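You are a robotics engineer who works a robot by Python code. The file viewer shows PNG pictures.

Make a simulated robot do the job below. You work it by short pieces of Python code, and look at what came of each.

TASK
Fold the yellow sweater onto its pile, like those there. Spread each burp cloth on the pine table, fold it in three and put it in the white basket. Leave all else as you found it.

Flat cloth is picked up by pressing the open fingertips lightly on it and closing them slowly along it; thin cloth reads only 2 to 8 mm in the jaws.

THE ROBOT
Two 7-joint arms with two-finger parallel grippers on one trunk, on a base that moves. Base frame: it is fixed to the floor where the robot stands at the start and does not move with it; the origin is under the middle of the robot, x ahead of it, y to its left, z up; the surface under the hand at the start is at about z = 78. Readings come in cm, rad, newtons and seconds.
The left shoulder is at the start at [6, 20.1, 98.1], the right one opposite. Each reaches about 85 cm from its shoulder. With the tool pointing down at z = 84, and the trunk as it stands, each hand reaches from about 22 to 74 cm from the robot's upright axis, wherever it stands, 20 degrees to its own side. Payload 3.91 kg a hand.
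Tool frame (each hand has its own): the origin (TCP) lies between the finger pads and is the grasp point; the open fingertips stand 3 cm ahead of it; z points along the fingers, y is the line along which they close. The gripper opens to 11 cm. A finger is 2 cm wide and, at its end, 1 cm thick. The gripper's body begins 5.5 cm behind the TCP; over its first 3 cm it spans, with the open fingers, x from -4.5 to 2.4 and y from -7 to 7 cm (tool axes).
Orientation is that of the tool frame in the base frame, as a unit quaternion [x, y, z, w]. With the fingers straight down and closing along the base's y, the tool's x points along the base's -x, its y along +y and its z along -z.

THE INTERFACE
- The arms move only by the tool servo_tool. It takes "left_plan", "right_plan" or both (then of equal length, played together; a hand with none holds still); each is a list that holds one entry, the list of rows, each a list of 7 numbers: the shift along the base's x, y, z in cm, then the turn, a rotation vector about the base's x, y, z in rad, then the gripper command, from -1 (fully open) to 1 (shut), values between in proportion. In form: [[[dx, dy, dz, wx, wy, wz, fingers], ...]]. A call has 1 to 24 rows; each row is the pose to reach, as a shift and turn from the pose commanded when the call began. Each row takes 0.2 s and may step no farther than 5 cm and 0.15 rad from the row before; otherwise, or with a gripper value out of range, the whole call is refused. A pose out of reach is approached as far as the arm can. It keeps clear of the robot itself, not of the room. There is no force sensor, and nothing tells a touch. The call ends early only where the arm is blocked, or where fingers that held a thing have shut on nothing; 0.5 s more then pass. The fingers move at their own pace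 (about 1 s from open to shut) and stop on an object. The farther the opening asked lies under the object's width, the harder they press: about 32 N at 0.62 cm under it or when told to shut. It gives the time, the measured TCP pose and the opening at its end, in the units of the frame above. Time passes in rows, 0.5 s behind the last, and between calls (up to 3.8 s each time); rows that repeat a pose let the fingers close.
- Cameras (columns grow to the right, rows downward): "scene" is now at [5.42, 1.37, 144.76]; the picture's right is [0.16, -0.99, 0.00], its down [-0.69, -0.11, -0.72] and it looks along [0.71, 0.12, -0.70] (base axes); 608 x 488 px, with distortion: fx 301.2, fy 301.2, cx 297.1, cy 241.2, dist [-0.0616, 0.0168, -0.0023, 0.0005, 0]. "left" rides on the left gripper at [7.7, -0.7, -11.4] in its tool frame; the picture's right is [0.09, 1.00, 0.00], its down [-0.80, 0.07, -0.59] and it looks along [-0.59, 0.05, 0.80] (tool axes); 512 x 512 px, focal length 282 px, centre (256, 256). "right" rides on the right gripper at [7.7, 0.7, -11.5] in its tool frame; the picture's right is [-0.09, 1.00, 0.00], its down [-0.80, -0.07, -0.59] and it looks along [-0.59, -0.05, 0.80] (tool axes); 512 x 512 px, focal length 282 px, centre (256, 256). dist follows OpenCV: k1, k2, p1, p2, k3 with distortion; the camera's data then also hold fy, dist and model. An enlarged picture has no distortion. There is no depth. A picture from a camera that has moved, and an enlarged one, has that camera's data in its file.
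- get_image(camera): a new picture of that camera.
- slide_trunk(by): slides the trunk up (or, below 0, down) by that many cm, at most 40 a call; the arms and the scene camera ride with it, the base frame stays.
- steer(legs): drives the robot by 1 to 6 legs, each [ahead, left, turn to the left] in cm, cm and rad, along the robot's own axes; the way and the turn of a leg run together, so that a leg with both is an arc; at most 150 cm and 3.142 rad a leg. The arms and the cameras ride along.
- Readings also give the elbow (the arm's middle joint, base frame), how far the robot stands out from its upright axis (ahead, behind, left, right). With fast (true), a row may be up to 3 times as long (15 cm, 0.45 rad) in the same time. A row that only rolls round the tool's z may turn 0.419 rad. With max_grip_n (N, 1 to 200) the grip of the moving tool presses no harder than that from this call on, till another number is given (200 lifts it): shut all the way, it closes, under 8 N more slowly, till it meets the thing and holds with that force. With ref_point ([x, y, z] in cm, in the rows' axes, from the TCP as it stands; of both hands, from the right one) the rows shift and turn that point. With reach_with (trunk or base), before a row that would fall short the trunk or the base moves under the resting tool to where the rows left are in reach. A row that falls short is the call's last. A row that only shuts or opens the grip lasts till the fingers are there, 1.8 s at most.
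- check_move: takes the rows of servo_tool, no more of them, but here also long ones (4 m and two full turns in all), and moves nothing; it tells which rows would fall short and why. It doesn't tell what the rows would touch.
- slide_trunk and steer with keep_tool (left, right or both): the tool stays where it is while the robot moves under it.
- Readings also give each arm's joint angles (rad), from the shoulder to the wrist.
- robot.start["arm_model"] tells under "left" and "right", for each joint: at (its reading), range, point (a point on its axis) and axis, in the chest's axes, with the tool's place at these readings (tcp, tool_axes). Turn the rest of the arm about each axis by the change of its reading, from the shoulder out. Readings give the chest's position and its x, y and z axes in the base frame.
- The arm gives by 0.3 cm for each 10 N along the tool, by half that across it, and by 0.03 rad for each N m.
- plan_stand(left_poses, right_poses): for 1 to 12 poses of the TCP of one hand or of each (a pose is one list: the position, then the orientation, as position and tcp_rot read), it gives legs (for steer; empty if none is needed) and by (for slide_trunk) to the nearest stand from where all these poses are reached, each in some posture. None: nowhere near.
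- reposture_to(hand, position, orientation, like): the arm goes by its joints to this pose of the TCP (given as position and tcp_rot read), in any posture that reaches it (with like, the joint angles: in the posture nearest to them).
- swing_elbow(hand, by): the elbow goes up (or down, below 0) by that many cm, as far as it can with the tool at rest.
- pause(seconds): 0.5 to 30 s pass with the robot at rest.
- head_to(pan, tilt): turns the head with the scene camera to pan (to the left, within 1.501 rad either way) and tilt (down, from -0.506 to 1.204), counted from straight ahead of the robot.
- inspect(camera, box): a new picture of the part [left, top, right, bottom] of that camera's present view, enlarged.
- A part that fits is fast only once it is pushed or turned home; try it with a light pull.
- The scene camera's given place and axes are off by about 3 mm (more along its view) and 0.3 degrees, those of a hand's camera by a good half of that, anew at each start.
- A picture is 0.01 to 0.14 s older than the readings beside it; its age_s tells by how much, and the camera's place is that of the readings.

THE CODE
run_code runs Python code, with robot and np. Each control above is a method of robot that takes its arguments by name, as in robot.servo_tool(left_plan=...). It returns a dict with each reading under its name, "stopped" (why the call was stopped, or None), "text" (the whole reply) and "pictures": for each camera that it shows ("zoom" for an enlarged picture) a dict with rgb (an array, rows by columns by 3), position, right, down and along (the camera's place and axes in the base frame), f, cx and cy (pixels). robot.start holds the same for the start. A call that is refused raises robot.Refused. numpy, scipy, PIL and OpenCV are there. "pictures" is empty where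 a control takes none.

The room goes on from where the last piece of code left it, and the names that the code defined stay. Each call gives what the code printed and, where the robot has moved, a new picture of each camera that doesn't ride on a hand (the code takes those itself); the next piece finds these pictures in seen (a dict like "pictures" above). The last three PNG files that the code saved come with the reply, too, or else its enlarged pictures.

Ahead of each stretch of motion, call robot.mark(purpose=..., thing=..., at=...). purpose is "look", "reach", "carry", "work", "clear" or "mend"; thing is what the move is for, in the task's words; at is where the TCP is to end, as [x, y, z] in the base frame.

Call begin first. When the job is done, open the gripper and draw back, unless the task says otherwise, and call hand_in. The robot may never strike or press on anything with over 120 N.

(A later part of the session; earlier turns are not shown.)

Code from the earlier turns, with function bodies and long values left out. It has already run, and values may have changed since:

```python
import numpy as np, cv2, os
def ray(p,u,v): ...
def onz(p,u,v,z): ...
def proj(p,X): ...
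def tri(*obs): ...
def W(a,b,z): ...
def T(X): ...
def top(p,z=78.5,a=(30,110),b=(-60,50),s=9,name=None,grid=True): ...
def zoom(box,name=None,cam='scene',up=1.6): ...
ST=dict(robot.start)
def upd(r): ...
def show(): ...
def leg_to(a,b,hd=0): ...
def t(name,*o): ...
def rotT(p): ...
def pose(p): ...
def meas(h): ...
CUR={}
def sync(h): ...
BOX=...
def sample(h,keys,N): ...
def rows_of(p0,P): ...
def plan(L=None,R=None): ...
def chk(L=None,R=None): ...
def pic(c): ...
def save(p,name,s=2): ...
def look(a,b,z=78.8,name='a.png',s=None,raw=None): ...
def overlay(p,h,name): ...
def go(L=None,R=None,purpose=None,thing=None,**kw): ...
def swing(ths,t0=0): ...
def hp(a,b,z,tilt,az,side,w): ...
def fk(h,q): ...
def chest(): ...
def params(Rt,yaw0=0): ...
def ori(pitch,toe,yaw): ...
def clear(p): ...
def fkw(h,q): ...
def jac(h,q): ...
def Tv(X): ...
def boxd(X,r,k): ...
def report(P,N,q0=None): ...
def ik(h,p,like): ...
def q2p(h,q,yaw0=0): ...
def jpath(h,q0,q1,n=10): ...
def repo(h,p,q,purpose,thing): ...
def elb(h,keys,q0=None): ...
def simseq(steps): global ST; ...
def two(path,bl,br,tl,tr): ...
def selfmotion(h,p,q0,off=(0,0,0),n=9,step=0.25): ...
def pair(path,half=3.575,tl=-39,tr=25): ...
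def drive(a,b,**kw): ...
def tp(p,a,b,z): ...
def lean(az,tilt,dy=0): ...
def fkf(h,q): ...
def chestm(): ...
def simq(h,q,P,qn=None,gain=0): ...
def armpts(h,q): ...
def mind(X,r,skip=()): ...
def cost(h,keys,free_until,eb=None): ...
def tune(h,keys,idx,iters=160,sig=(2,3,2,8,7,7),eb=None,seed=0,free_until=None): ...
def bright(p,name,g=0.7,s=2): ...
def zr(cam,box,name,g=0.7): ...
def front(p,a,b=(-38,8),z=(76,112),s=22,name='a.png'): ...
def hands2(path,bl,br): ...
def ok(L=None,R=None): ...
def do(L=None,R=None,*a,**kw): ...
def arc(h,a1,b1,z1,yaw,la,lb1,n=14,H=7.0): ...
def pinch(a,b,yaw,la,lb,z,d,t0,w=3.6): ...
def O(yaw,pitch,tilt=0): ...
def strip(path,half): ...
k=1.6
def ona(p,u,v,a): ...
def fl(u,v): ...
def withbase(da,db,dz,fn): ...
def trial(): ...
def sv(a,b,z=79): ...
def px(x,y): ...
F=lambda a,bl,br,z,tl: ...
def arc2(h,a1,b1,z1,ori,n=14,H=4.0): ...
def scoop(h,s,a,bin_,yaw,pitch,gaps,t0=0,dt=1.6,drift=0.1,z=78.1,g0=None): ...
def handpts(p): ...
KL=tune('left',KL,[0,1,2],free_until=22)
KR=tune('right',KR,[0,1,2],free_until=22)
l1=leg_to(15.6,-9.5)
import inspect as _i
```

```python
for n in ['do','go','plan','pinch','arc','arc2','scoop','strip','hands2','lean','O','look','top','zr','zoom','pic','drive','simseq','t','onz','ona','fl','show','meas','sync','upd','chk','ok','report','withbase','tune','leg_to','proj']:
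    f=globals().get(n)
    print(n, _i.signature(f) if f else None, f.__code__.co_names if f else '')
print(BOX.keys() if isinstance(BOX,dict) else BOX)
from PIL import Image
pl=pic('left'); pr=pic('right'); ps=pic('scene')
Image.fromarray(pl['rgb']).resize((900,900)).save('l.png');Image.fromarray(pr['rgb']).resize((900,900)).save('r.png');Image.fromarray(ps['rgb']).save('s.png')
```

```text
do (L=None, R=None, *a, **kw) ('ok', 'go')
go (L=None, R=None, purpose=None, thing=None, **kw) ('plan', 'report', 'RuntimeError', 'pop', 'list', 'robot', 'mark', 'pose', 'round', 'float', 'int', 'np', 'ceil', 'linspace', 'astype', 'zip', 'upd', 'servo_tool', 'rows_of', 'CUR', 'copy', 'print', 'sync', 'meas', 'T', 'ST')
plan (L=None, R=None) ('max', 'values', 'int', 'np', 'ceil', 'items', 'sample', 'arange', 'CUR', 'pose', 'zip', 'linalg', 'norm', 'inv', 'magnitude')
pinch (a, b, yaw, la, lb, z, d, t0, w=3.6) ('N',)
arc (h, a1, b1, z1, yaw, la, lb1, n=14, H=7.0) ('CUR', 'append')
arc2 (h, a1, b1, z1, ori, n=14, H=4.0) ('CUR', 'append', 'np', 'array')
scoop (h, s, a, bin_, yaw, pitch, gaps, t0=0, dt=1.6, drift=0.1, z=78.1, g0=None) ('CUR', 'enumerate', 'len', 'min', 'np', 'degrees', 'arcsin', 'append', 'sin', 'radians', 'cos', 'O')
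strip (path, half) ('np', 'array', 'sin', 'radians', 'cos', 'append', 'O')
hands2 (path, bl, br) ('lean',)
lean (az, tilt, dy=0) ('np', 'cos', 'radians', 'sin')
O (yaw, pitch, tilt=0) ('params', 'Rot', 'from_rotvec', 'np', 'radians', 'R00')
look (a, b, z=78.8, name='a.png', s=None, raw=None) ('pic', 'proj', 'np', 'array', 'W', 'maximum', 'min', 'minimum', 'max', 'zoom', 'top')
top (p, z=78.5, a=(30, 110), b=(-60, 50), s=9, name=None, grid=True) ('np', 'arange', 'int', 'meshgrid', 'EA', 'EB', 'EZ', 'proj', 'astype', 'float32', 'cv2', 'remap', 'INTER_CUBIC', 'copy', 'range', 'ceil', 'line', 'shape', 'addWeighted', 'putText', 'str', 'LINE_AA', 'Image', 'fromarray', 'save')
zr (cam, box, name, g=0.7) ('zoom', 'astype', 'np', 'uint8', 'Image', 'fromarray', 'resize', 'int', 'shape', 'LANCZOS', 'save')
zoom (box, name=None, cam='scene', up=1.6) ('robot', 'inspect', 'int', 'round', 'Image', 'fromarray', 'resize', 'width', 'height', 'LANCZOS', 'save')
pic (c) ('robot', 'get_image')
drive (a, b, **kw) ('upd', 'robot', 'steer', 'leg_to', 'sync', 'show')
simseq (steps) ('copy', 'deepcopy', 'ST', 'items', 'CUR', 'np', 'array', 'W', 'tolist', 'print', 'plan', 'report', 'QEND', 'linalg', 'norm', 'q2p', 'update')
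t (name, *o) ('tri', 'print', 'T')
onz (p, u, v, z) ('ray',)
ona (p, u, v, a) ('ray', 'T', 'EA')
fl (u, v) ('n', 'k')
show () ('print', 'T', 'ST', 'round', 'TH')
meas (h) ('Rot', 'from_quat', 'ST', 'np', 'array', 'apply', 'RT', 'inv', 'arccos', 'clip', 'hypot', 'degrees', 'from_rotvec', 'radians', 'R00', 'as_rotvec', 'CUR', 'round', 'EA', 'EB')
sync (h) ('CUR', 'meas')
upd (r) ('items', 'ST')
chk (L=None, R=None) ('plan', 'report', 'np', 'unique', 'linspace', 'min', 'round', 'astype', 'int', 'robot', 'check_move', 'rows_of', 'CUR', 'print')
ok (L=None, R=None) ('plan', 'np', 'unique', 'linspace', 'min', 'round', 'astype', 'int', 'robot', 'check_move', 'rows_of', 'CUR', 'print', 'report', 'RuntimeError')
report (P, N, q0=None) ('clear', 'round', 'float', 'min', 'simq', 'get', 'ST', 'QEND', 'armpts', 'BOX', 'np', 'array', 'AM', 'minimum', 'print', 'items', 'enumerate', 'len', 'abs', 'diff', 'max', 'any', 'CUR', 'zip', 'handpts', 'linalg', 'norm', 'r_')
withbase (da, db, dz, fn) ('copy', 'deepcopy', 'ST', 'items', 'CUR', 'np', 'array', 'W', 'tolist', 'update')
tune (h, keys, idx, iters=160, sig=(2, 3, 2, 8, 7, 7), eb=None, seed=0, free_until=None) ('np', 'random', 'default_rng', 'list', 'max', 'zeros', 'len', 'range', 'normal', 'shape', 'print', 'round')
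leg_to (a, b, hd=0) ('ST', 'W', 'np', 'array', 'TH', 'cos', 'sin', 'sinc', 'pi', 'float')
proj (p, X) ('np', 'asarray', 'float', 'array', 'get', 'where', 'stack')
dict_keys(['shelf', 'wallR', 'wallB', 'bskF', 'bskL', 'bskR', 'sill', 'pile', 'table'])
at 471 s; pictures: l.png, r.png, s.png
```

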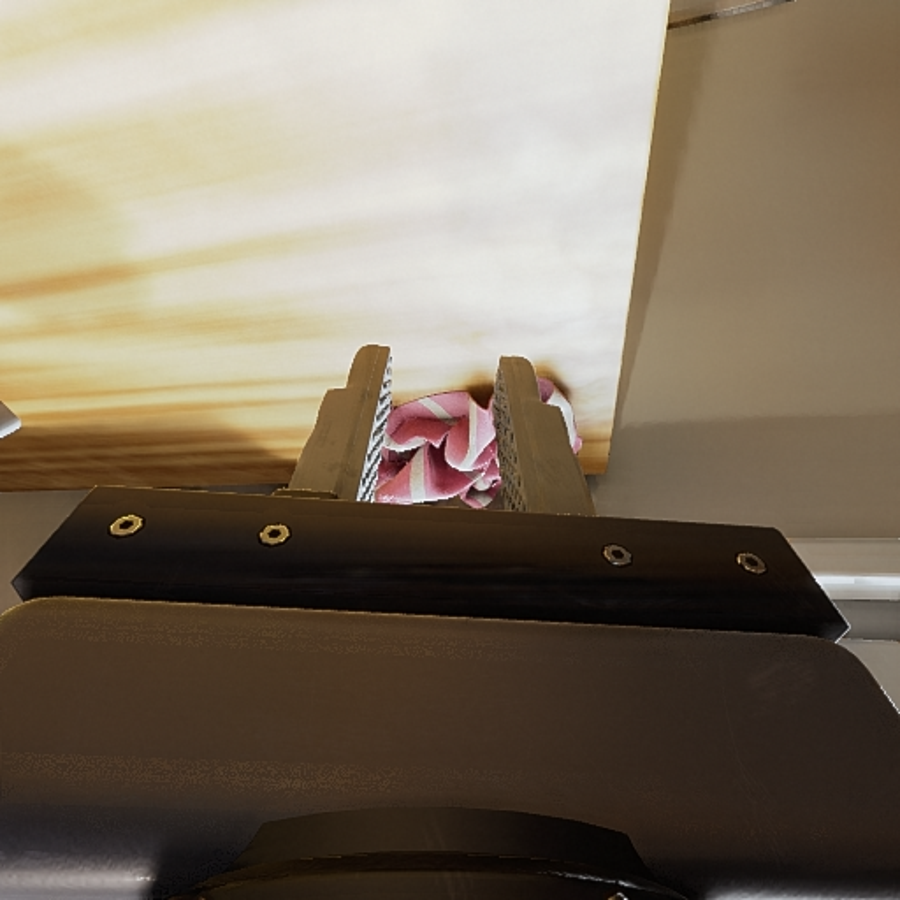

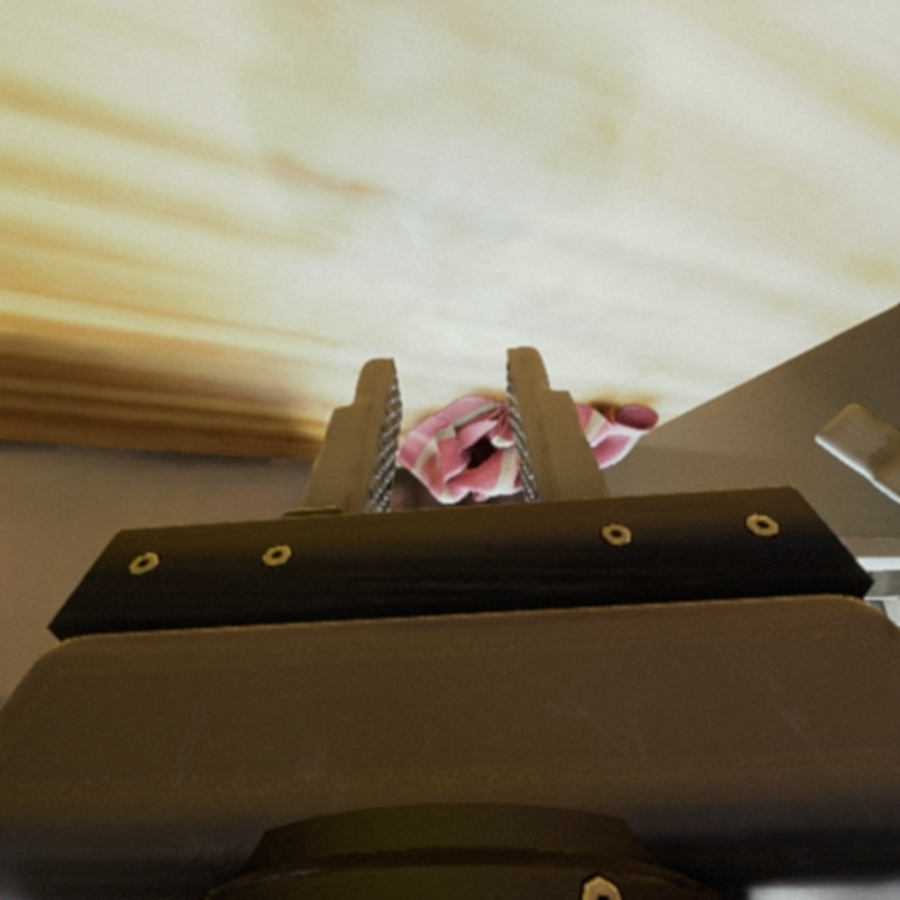

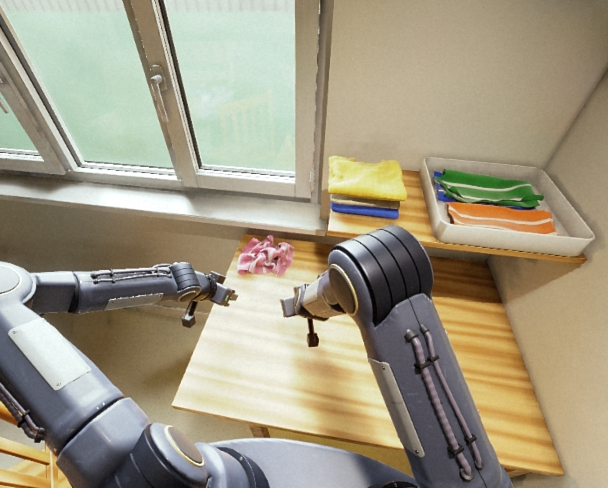

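```python
zs=zoom([222,220,312,292],'a.png')
zl=zr('left',[195,180,355,320],'l.png')
zrr=zr('right',[215,180,385,320],'r.png')
print(k)
import dis
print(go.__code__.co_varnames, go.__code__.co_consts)
print(pinch(50,0,0,0,0,78,(0,1.2),3))
print(lean(35,42), O(0,20,5), O(-88,4,5))
```

```text
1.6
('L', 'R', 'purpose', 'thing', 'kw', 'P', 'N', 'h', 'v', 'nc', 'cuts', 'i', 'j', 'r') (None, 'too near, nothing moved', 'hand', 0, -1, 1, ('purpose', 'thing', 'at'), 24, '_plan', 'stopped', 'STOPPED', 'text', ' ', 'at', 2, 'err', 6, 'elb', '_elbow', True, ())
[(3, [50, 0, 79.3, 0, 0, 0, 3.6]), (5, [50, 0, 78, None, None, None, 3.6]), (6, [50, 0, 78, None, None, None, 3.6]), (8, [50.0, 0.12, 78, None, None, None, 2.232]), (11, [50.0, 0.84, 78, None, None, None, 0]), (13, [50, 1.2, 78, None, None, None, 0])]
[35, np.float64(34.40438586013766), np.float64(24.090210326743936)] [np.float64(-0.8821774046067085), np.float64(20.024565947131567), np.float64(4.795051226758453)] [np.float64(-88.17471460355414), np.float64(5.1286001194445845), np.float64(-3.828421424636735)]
at 471 s; pictures: a.png, l.png, r.png
```

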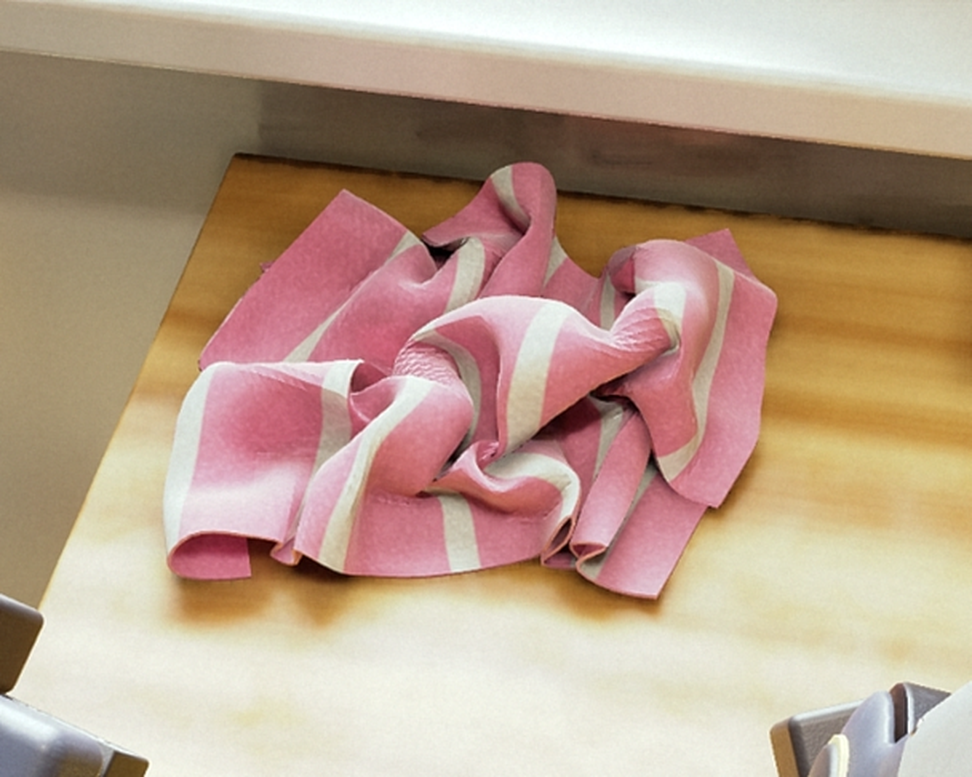

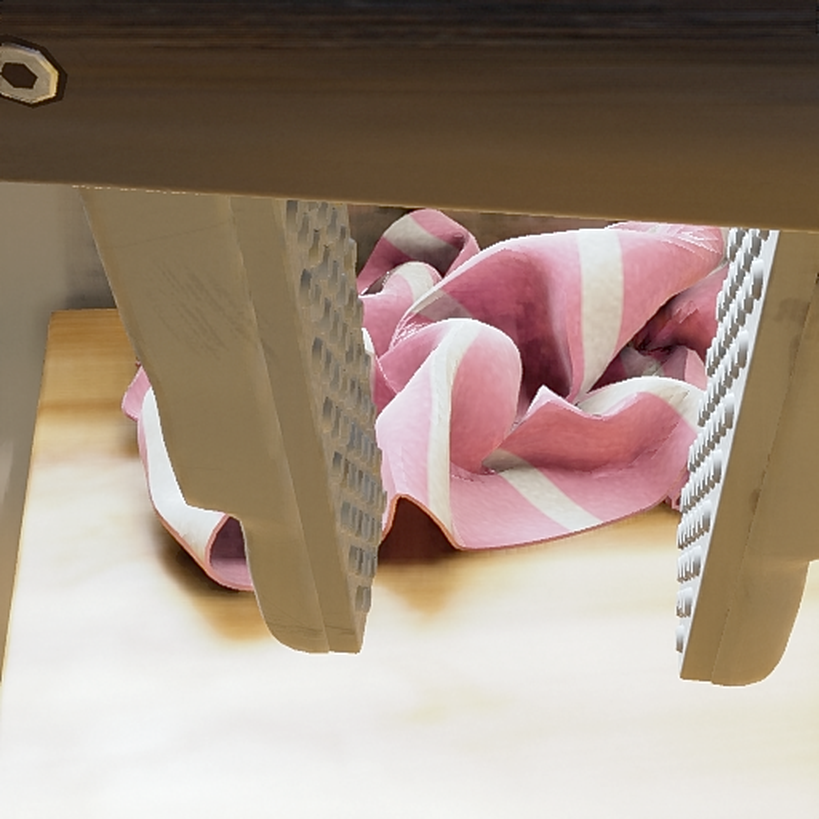

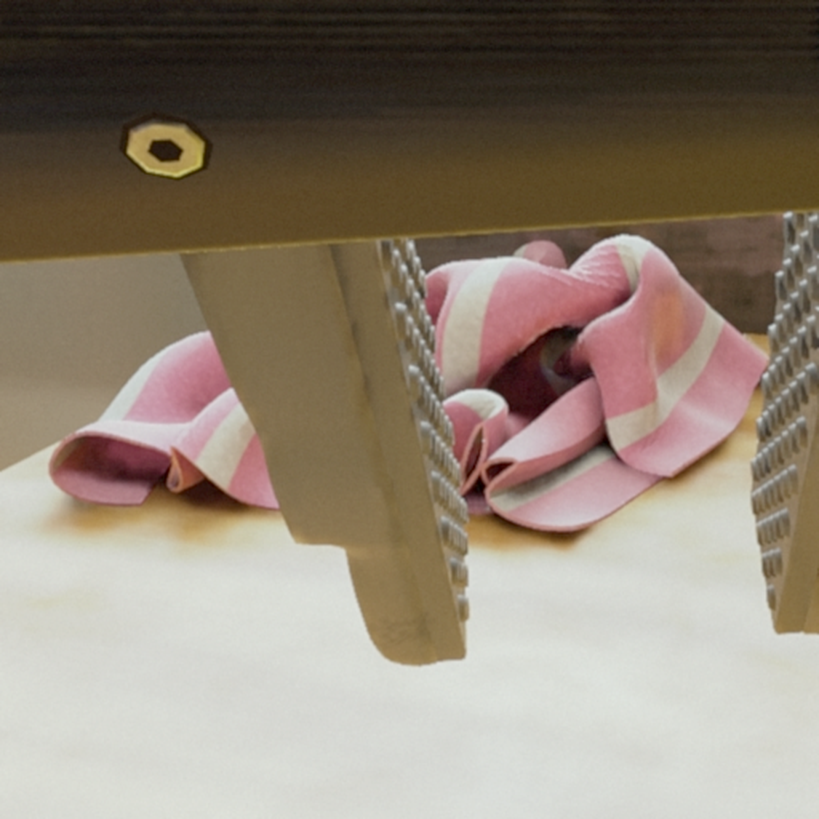

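```python
do([(7,[79,35,82.5,*lean(-25,40),3.4])],[(7,[81.5,17.3,81.6,*lean(35,42),3.0])],'reach','pink burp cloth')
zl=zr('left',[170,150,370,330],'l.png')
zrr=zr('right',[170,150,370,330],'r.png')
zs=look((80,104),(14,39),78.6,name='a.png')
```

```text
left 7 rows; hand: {'table': 3.9} arm: {} end elb [ 39.  52. 114.] q [ 0.99  1.23  0.94  1.44 -1.36  0.44 -0.14] lim {} dq 0.14
  right 7 rows; hand: {'table': 2.9} arm: {} end elb [ 51.  -4. 122.] q [-0.51  1.44 -0.21  1.12  0.44  0.02 -0.61] lim {} dq 0.1
  left at [ 79.    34.91  82.49 -25.02  36.15 -16.87   3.29] err [ 0.   -0.09 -0.01 -0.02 -0.11  0.04] elb [ 39.  51. 114.]
  right at [81.51 17.23 81.61 34.77 34.23 24.1   3.11] err [ 0.01 -0.07  0.01 -0.23 -0.18  0.01] elb [ 51.  -4. 122.]
at 473 s; pictures: scene, l.png, r.png, a.png
```

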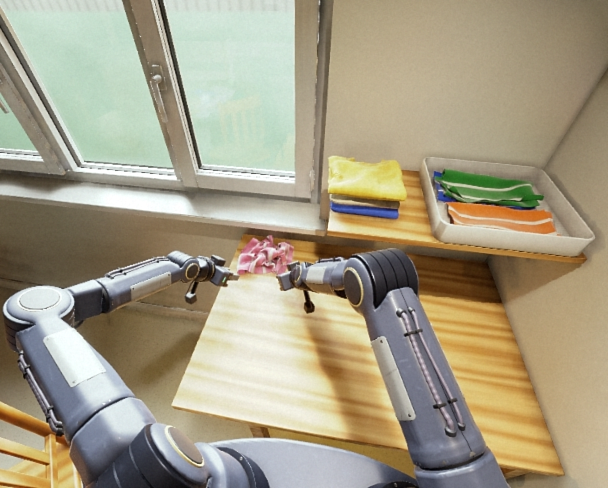

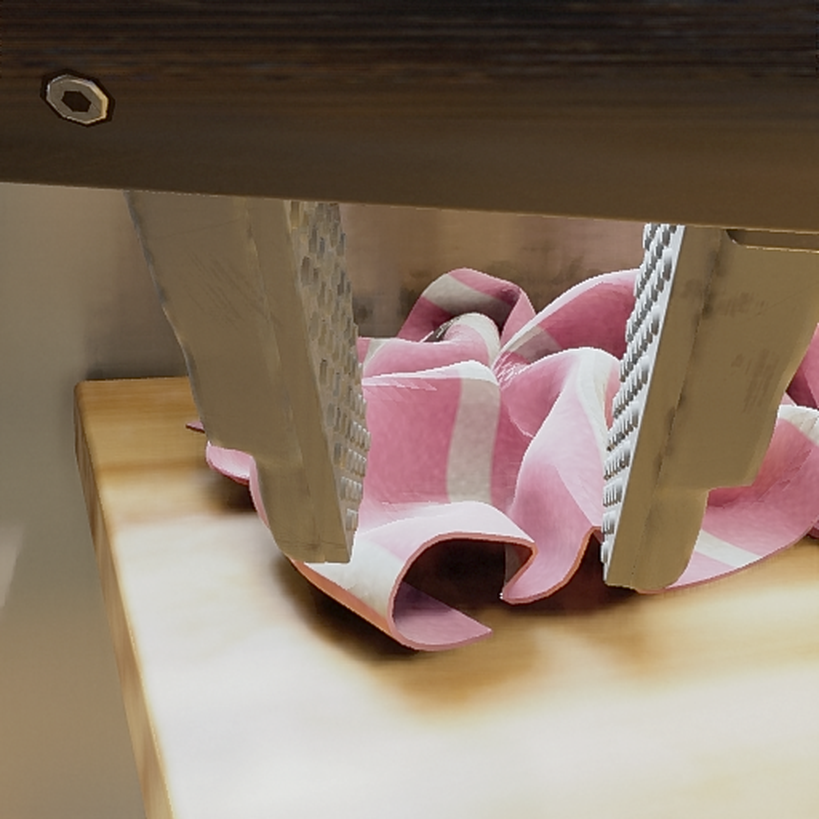

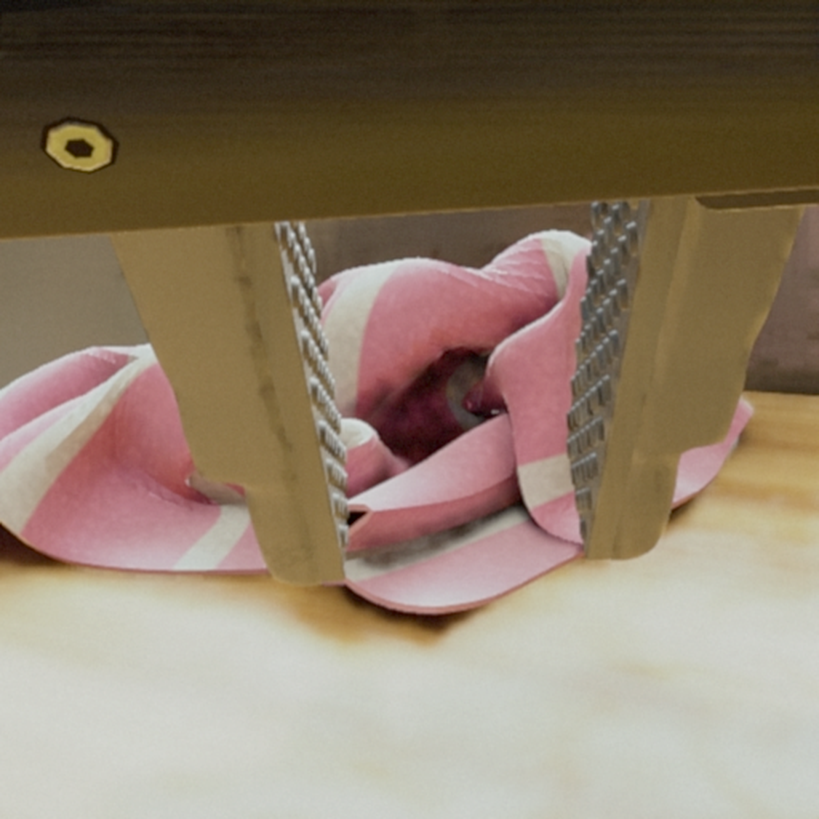

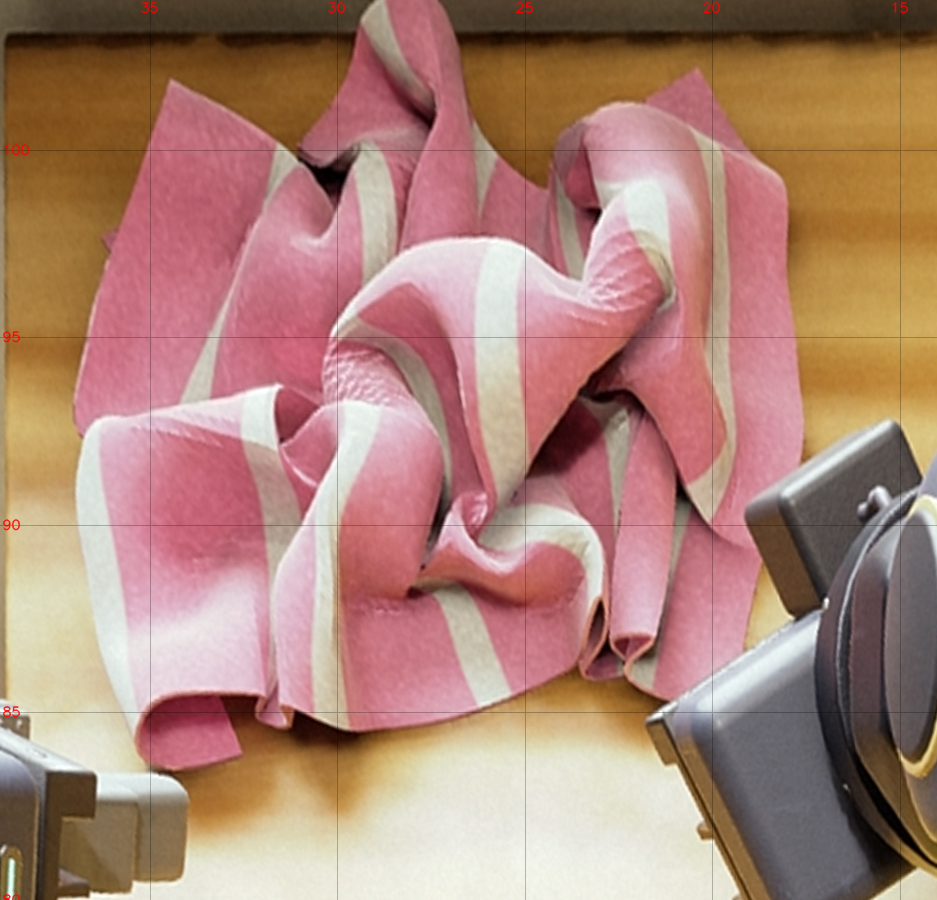

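```python
print(fl(100,100), zrr['rgb'].shape, n if 'n' in globals() else None)
n=512
def FL(u,v): return (511-u/1.6, 511-v/1.6)
for nm,(u,v) in dict(corner=(442,612),nearedge=(346,582),redge=(582,552),roll=(360,512),stripe0=(350,565),stripe1=(520,515)).items():
    print(nm,[T(onz(zrr,*FL(u,v),z)).round(2) for z in (78.3,78.7,79.5)])
for nm,(u,v) in dict(tip=(492,632),low=(430,650),side=(392,612),top=(450,536),topr=(535,545),bot=(503,600)).items():
    print(nm,[T(onz(zl,*FL(u,v),z)).round(2) for z in (78.3,78.7,79.5,80.5)])
```

```text
Traceback (most recent call last):
  File "code184", line 1, in <module>
    print(fl(100,100), zrr['rgb'].shape, n if 'n' in globals() else None)
          ~~^^^^^^^^^
  File "code97", line 9, in fl
    def fl(u,v): return (n-1-u/k,n-1-v/k)
                         ~^~
TypeError: unsupported operand type(s) for -: 'str' and 'int'
at 473 s; pictures: none, as the robot has not moved
```

```python
print(zrr['rgb'].shape)
n=zrr['rgb'].shape[0]
for nm,(u,v) in dict(corner=(442,612),nearedge=(346,582),redge=(582,552),roll=(360,512),stripe0=(350,565),stripe1=(520,515)).items():
    print(nm,[T(onz(zrr,*fl(u,v),z)).round(2) for z in (78.3,78.7,79.5)])
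for nm,(u,v) in dict(tip=(492,632),low=(430,650),side=(392,612),top=(450,536),topr=(535,545),bot=(503,600)).items():
    print(nm,[T(onz(zl,*fl(u,v),z)).round(2) for z in (78.3,78.7,79.5,80.5)])
```

```text
(512, 512, 3)
corner [array([84.5 , 19.85, 78.3 ]), array([83.78, 19.36, 78.7 ]), array([82.34, 18.39, 79.5 ])]
nearedge [array([84.9 , 22.29, 78.3 ]), array([84.16, 21.69, 78.7 ]), array([82.68, 20.5 , 79.5 ])]
redge [array([87.97, 18.73, 78.3 ]), array([87.09, 18.3 , 78.7 ]), array([85.34, 17.42, 79.5 ])]
roll [array([88.2 , 24.37, 78.3 ]), array([87.31, 23.68, 78.7 ]), array([85.54, 22.3 , 79.5 ])]
stripe0 [array([85.61, 22.72, 78.3 ]), array([84.84, 22.11, 78.7 ]), array([83.3 , 20.87, 79.5 ])]
stripe1 [array([89.35, 20.89, 78.3 ]), array([88.42, 20.36, 78.7 ]), array([86.54, 19.29, 79.5 ])]
tip [array([83.12, 32.66, 78.3 ]), array([82.43, 32.97, 78.7 ]), array([81.03, 33.6 , 79.5 ]), array([79.29, 34.38, 80.5 ])]
low [array([82.79, 34.  , 78.3 ]), array([82.1 , 34.26, 78.7 ]), array([80.74, 34.79, 79.5 ]), array([79.03, 35.44, 80.5 ])]
side [array([84.36, 34.22, 78.3 ]), array([83.61, 34.48, 78.7 ]), array([82.13, 34.98, 79.5 ]), array([80.27, 35.61, 80.5 ])]
top [array([87.5 , 31.87, 78.3 ]), array([86.64, 32.22, 78.7 ]), array([84.9, 32.9, 79.5]), array([82.74, 33.76, 80.5 ])]
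topr [array([86.59, 30.2 , 78.3 ]), array([85.76, 30.61, 78.7 ]), array([84.1 , 31.42, 79.5 ]), array([82.02, 32.45, 80.5 ])]
bot [array([84.29, 31.94, 78.3 ]), array([83.55, 32.28, 78.7 ]), array([82.06, 32.96, 79.5 ]), array([80.21, 33.82, 80.5 ])]
at 473 s; pictures: none, as the robot has not moved
```

```python
o=lean(41,44)
R=[(3,[85.2,19.6,79.6,*o,2.7]),(5,[86.4,20.7,78.55,*o,2.7]),(6,[86.4,20.7,78.55,*o,2.7]),(11,[86.4,20.7,78.55,*o,0]),(13,[86.4,20.7,78.55,*o,0]),(17,[84.5,16.5,80.8,*lean(36,43),0])]
do(None,R,'reach','pink burp cloth')
zrr=zr('right',[170,150,370,330],'r.png')
zs=look((78,104),(10,39),78.6,name='a.png')
```

```text
right 17 rows; hand: {'table': -0.1} arm: {'shelf': 4.4} end elb [ 52.  -5. 119.] q [-0.44  1.5  -0.17  0.98  0.37  0.08 -0.62] lim {} dq 0.11
  right at [84.43 16.45 80.77 35.98 34.83 25.35  0.17] err [-0.07 -0.05 -0.03 -0.02  0.04  0.07] elb [ 52.  -5. 120.]
at 478 s; pictures: scene, r.png, a.png
```

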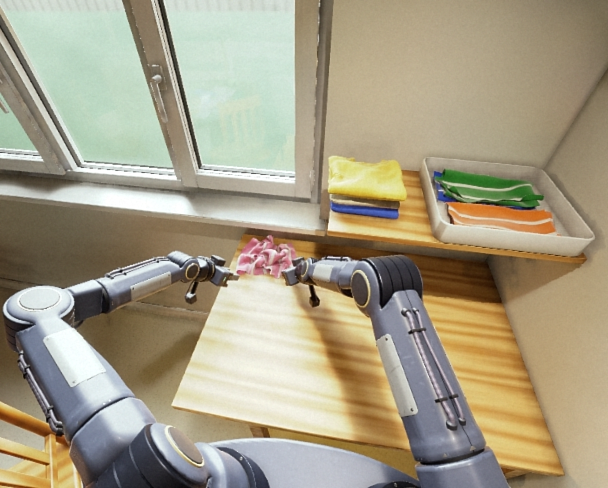

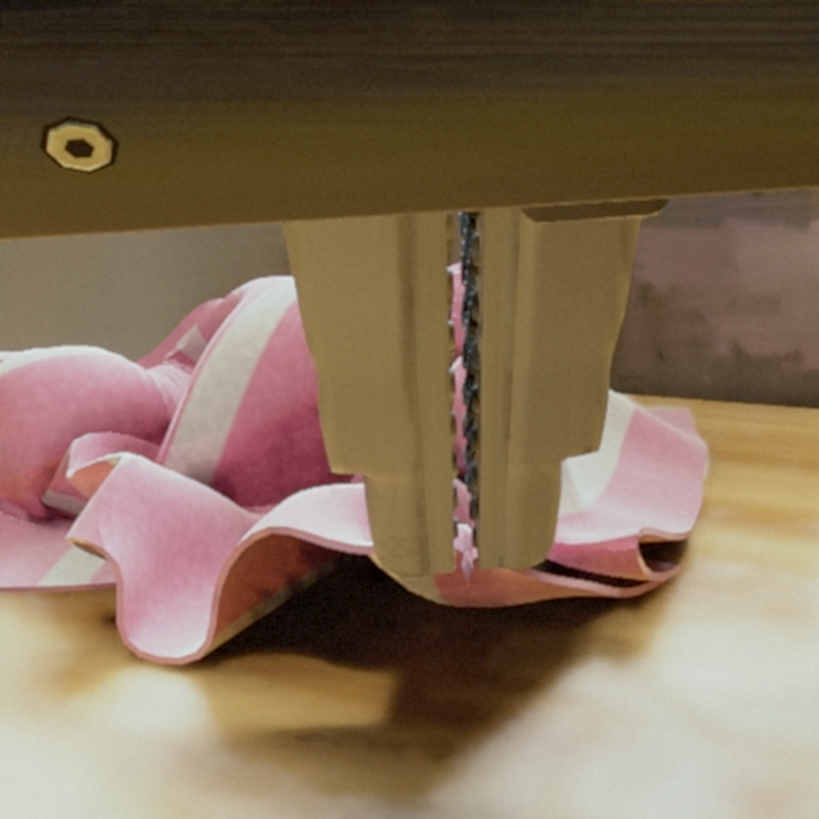

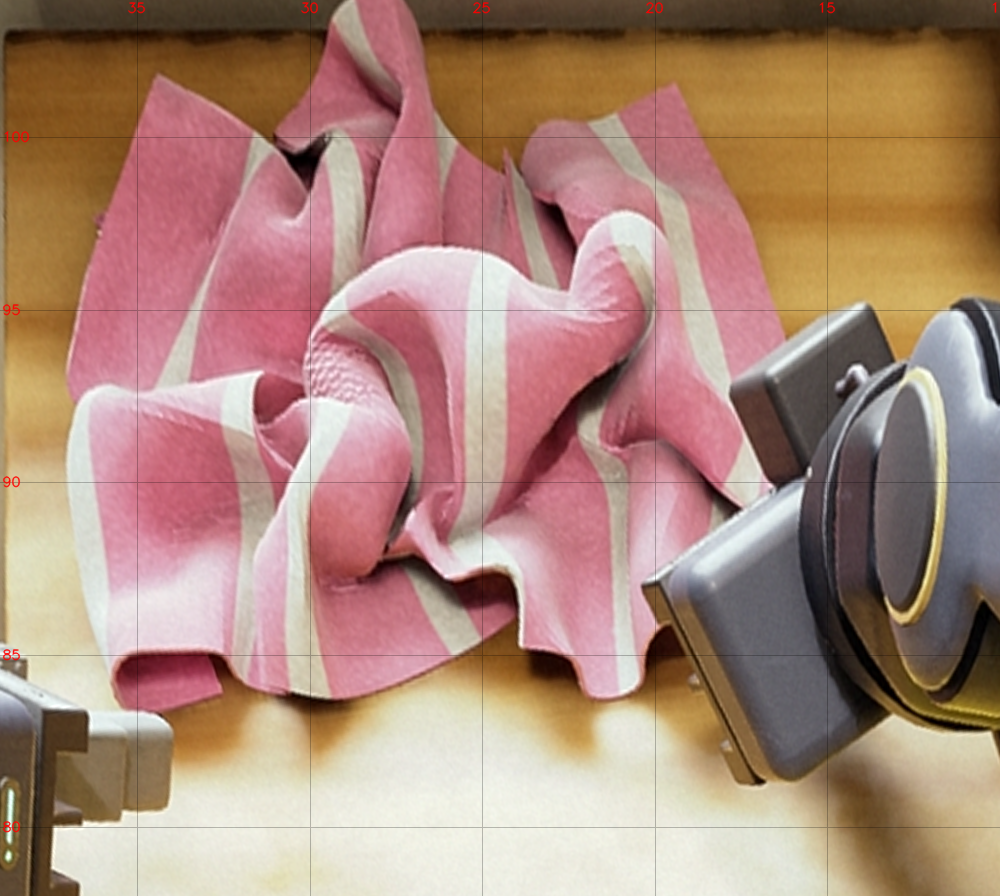

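```python
R=[(4,[81.5,10,80.4,*lean(28,42),0]),(11,[79,-2,80.2,*lean(15,40),0])]
do(None,R,'work','pink burp cloth')
zl=zr('left',[170,150,370,330],'l.png')
zs=look((74,104),(-5,39),78.6,name='a.png')
```

```text
right 11 rows; hand: {'table': 1.6} arm: {'shelf': 4.8} end elb [ 53. -14. 126.] q [-0.27  1.22 -0.17  1.56  0.39 -0.28 -0.53] lim {} dq 0.08
  right at [78.97 -2.09 80.16 15.02 38.63 10.46  0.17] err [-0.03 -0.09 -0.04  0.02 -0.01  0.11] elb [ 52. -14. 126.]
at 480 s; pictures: scene, l.png, a.png
```

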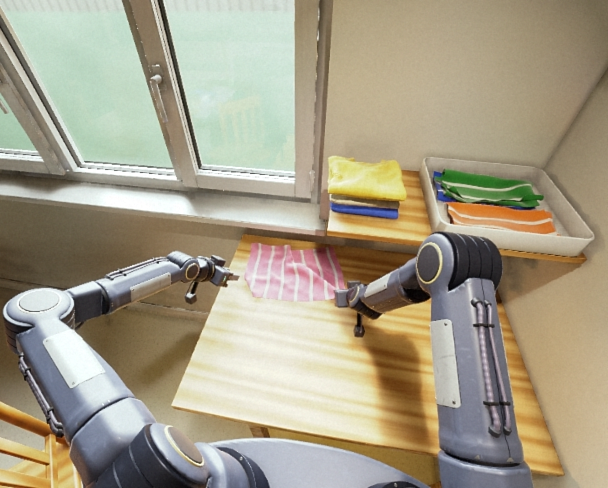

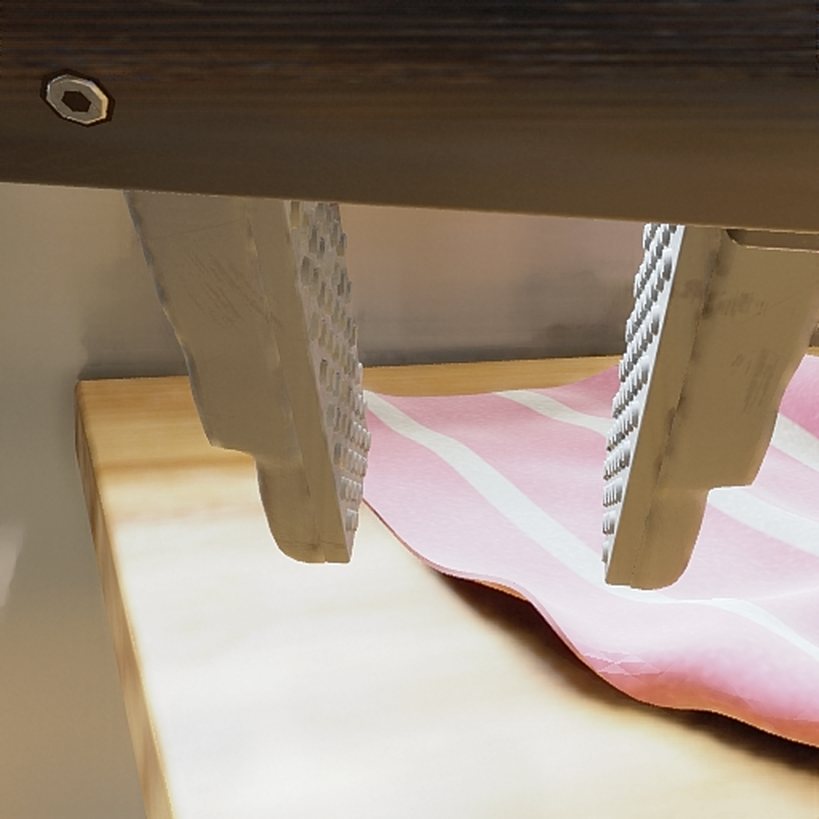

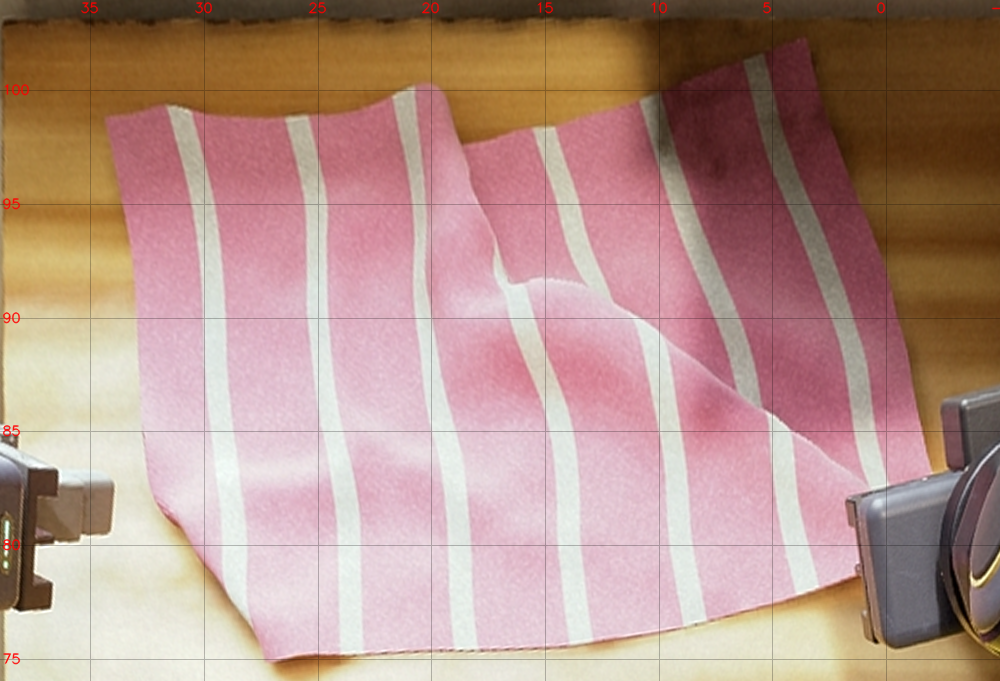

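```python
do([(6,[75.5,28.5,81.8,*lean(-42,40),3.0])],None,'reach','pink burp cloth')
zl=zr('left',[150,110,370,330],'l.png')
zs=look((70,90),(15,37),78.6,name='a.png')
```

```text
left 6 rows; hand: {'table': 3.2} arm: {} end elb [ 38.  52. 111.] q [ 1.03  1.31  1.03  1.52 -1.27  0.55 -0.48] lim {} dq 0.07
  left at [ 75.5   28.55  81.78 -42.04  29.81 -26.66   3.01] err [-0.    0.05 -0.02 -0.04  0.08  0.1 ] elb [ 38.  52. 111.]
at 483 s; pictures: scene, l.png, a.png
```

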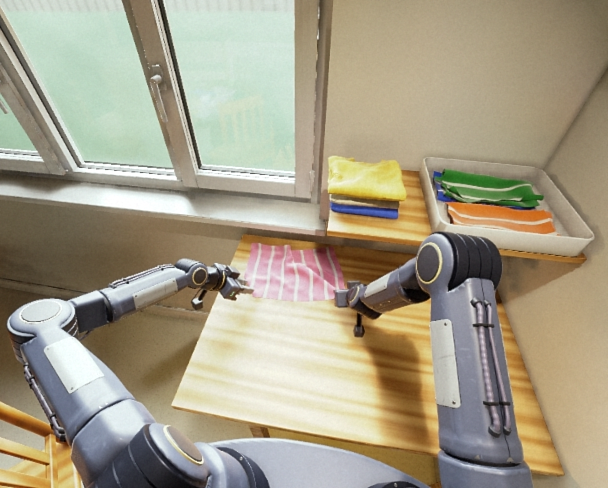

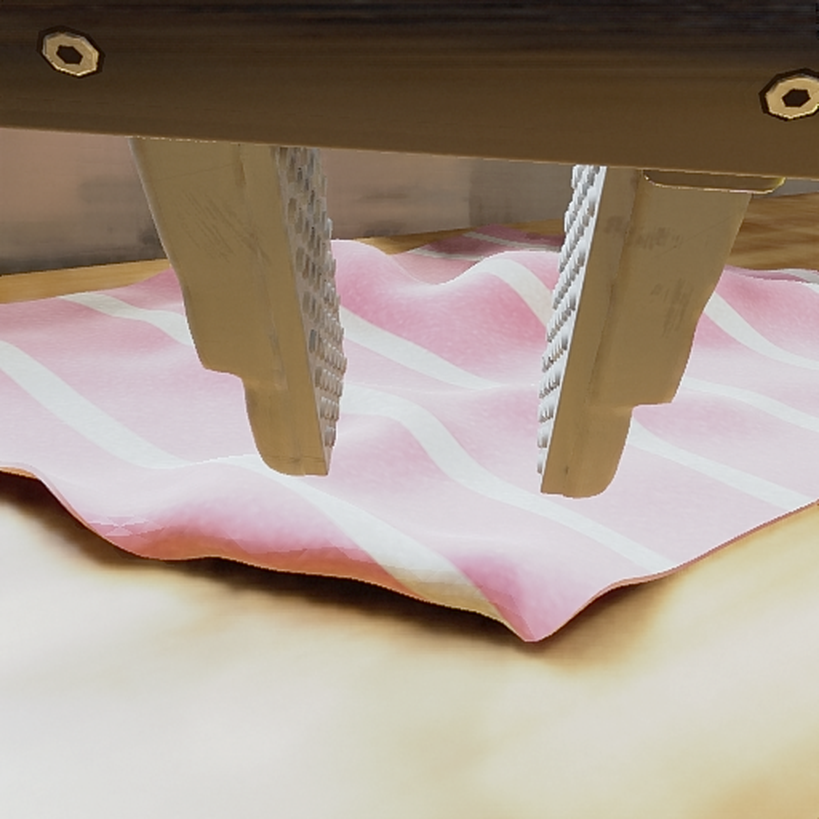

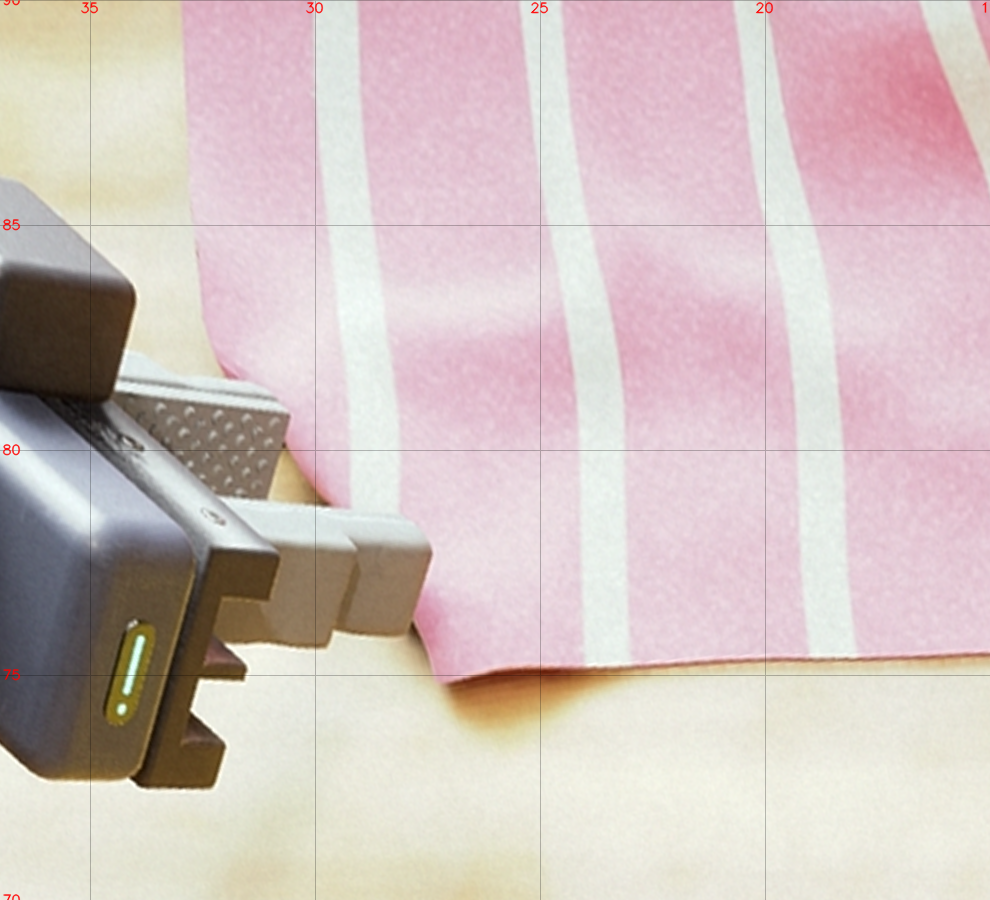

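```python
o=lean(-45,41)
L=[(3,[78.6,26.1,80.0,*o,3.0]),(5,[79.2,25.5,78.52,*o,3.0]),(6,[79.2,25.5,78.52,*o,3.0]),(11,[79.2,25.5,78.52,*o,0]),(13,[79.2,25.5,78.52,*o,0]),(19,[78.2,23.5,85,*lean(-38,36),0])]
R=[(13,list(CUR['right'])),(19,[75.8,-1.5,85,*lean(20,36),0])]
do(L,R,'reach','pink burp cloth')
zl=zr('left',[130,80,380,330],'l.png')
zs=look((68,104),(-8,39),80,name='a.png')
```

```text
left 19 rows; hand: {'table': -0.1} arm: {} end elb [ 43.  48. 116.] q [ 0.8   1.19  0.92  1.51 -1.34  0.55 -0.13] lim {} dq 0.11
  right 19 rows; hand: {'table': 1.6} arm: {} end elb [ 50. -14. 131.] q [-0.35  1.06 -0.22  1.68  0.44 -0.15 -0.6 ] lim {} dq 0.04
  left at [ 78.17  23.56  85.   -38.18  28.24 -22.25   0.17] err [-0.03  0.06  0.   -0.18 -0.13 -0.08] elb [ 43.  48. 116.]
  right at [75.81 -1.57 85.   19.77 33.79 12.35  0.17] err [ 0.01 -0.07  0.   -0.23 -0.04  0.04] elb [ 50. -14. 131.]
at 489 s; pictures: scene, l.png, a.png
```

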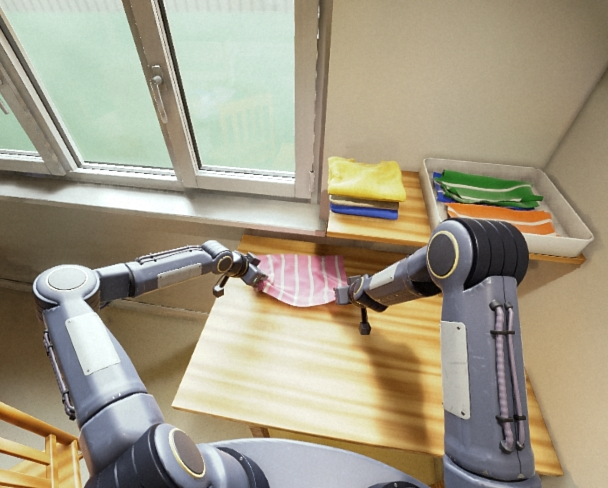

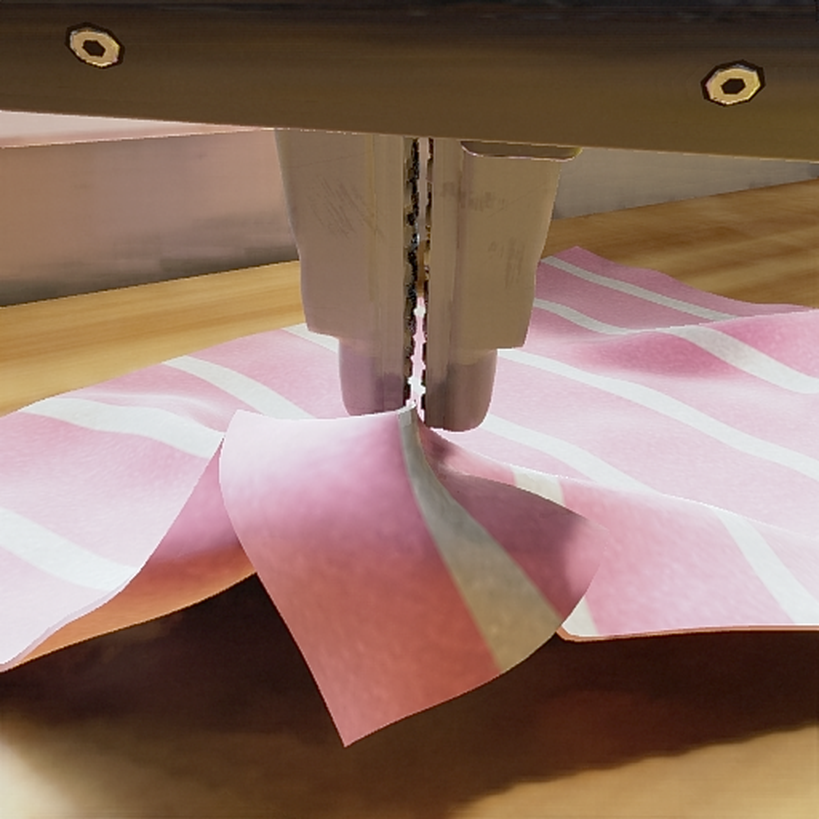

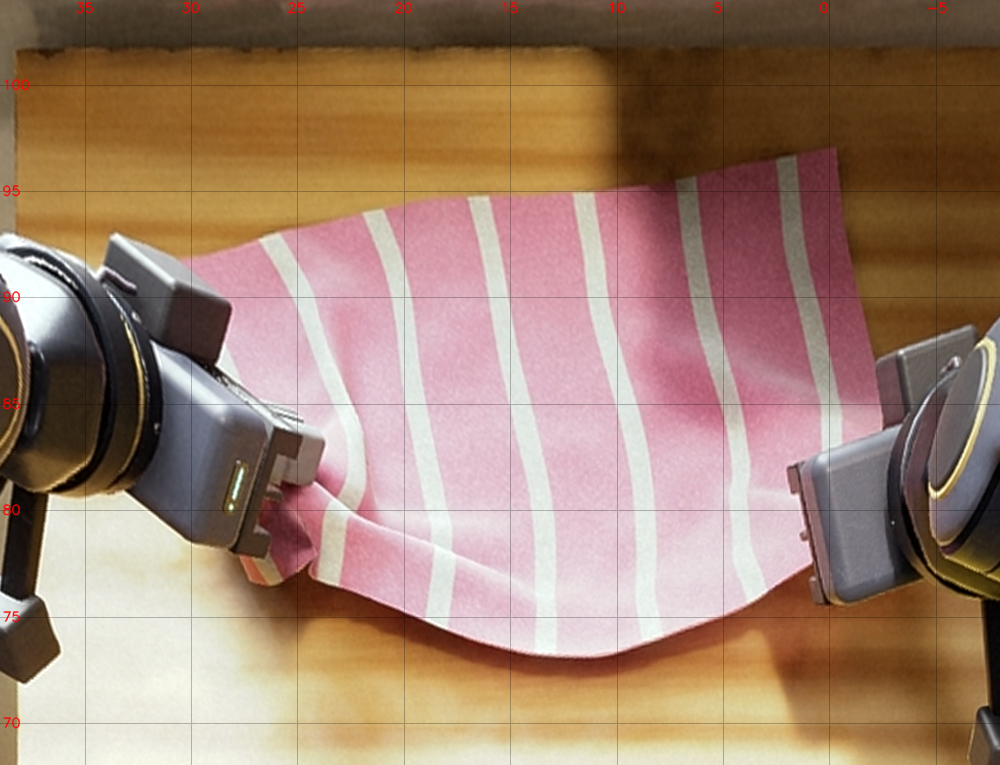

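```python
import dis
robot.mark(purpose='carry',thing='pink burp cloth',at=[float(x) for x in W(73.7,11.2,88).round(1)])
drive(11.5,-10)
print(CUR)
print(hands2([(3,69.8,101,26),(22,44.5,79.4,-2)],0.3,-27.7))
zs=look((64,100),(-22,24),79,name='a.png')
```

```text
left T [72.46 11.78 87.45] w 0.17 elbow [ 39.13  35.71 116.1 ] q [0.813, 1.199, 0.93, 1.522, -1.356, 0.55, -0.12]
right T [ 69.52 -14.97  87.43] w 0.17 elbow [ 44.77 -26.6  131.4 ] q [-0.344, 1.058, -0.209, 1.693, 0.429, -0.161, -0.597]
robot [11.14 -9.62] -0.008 out [64.0, 29.0, 54.0, 29.0] trunk [-56.8, 2.2] stopped None t 490.7
{'left': array([ 73.84,  10.68,  85.03, -38.68,  28.2 , -22.53,   0.  ]), 'right': array([ 71.19, -14.39,  85.  ,  19.05,  34.02,  11.92,   0.  ])}
([(3, [69.8, 0.3, 101, 0, np.float64(26.0), np.float64(0.0)]), (22, [44.5, 0.3, 79.4, 0, np.float64(-2.0), np.float64(-0.0)])], [(3, [69.8, -27.7, 101, 0, np.float64(26.0), np.float64(0.0)]), (22, [44.5, -27.7, 79.4, 0, np.float64(-2.0), np.float64(-0.0)])])
at 491 s; pictures: scene, a.png
```

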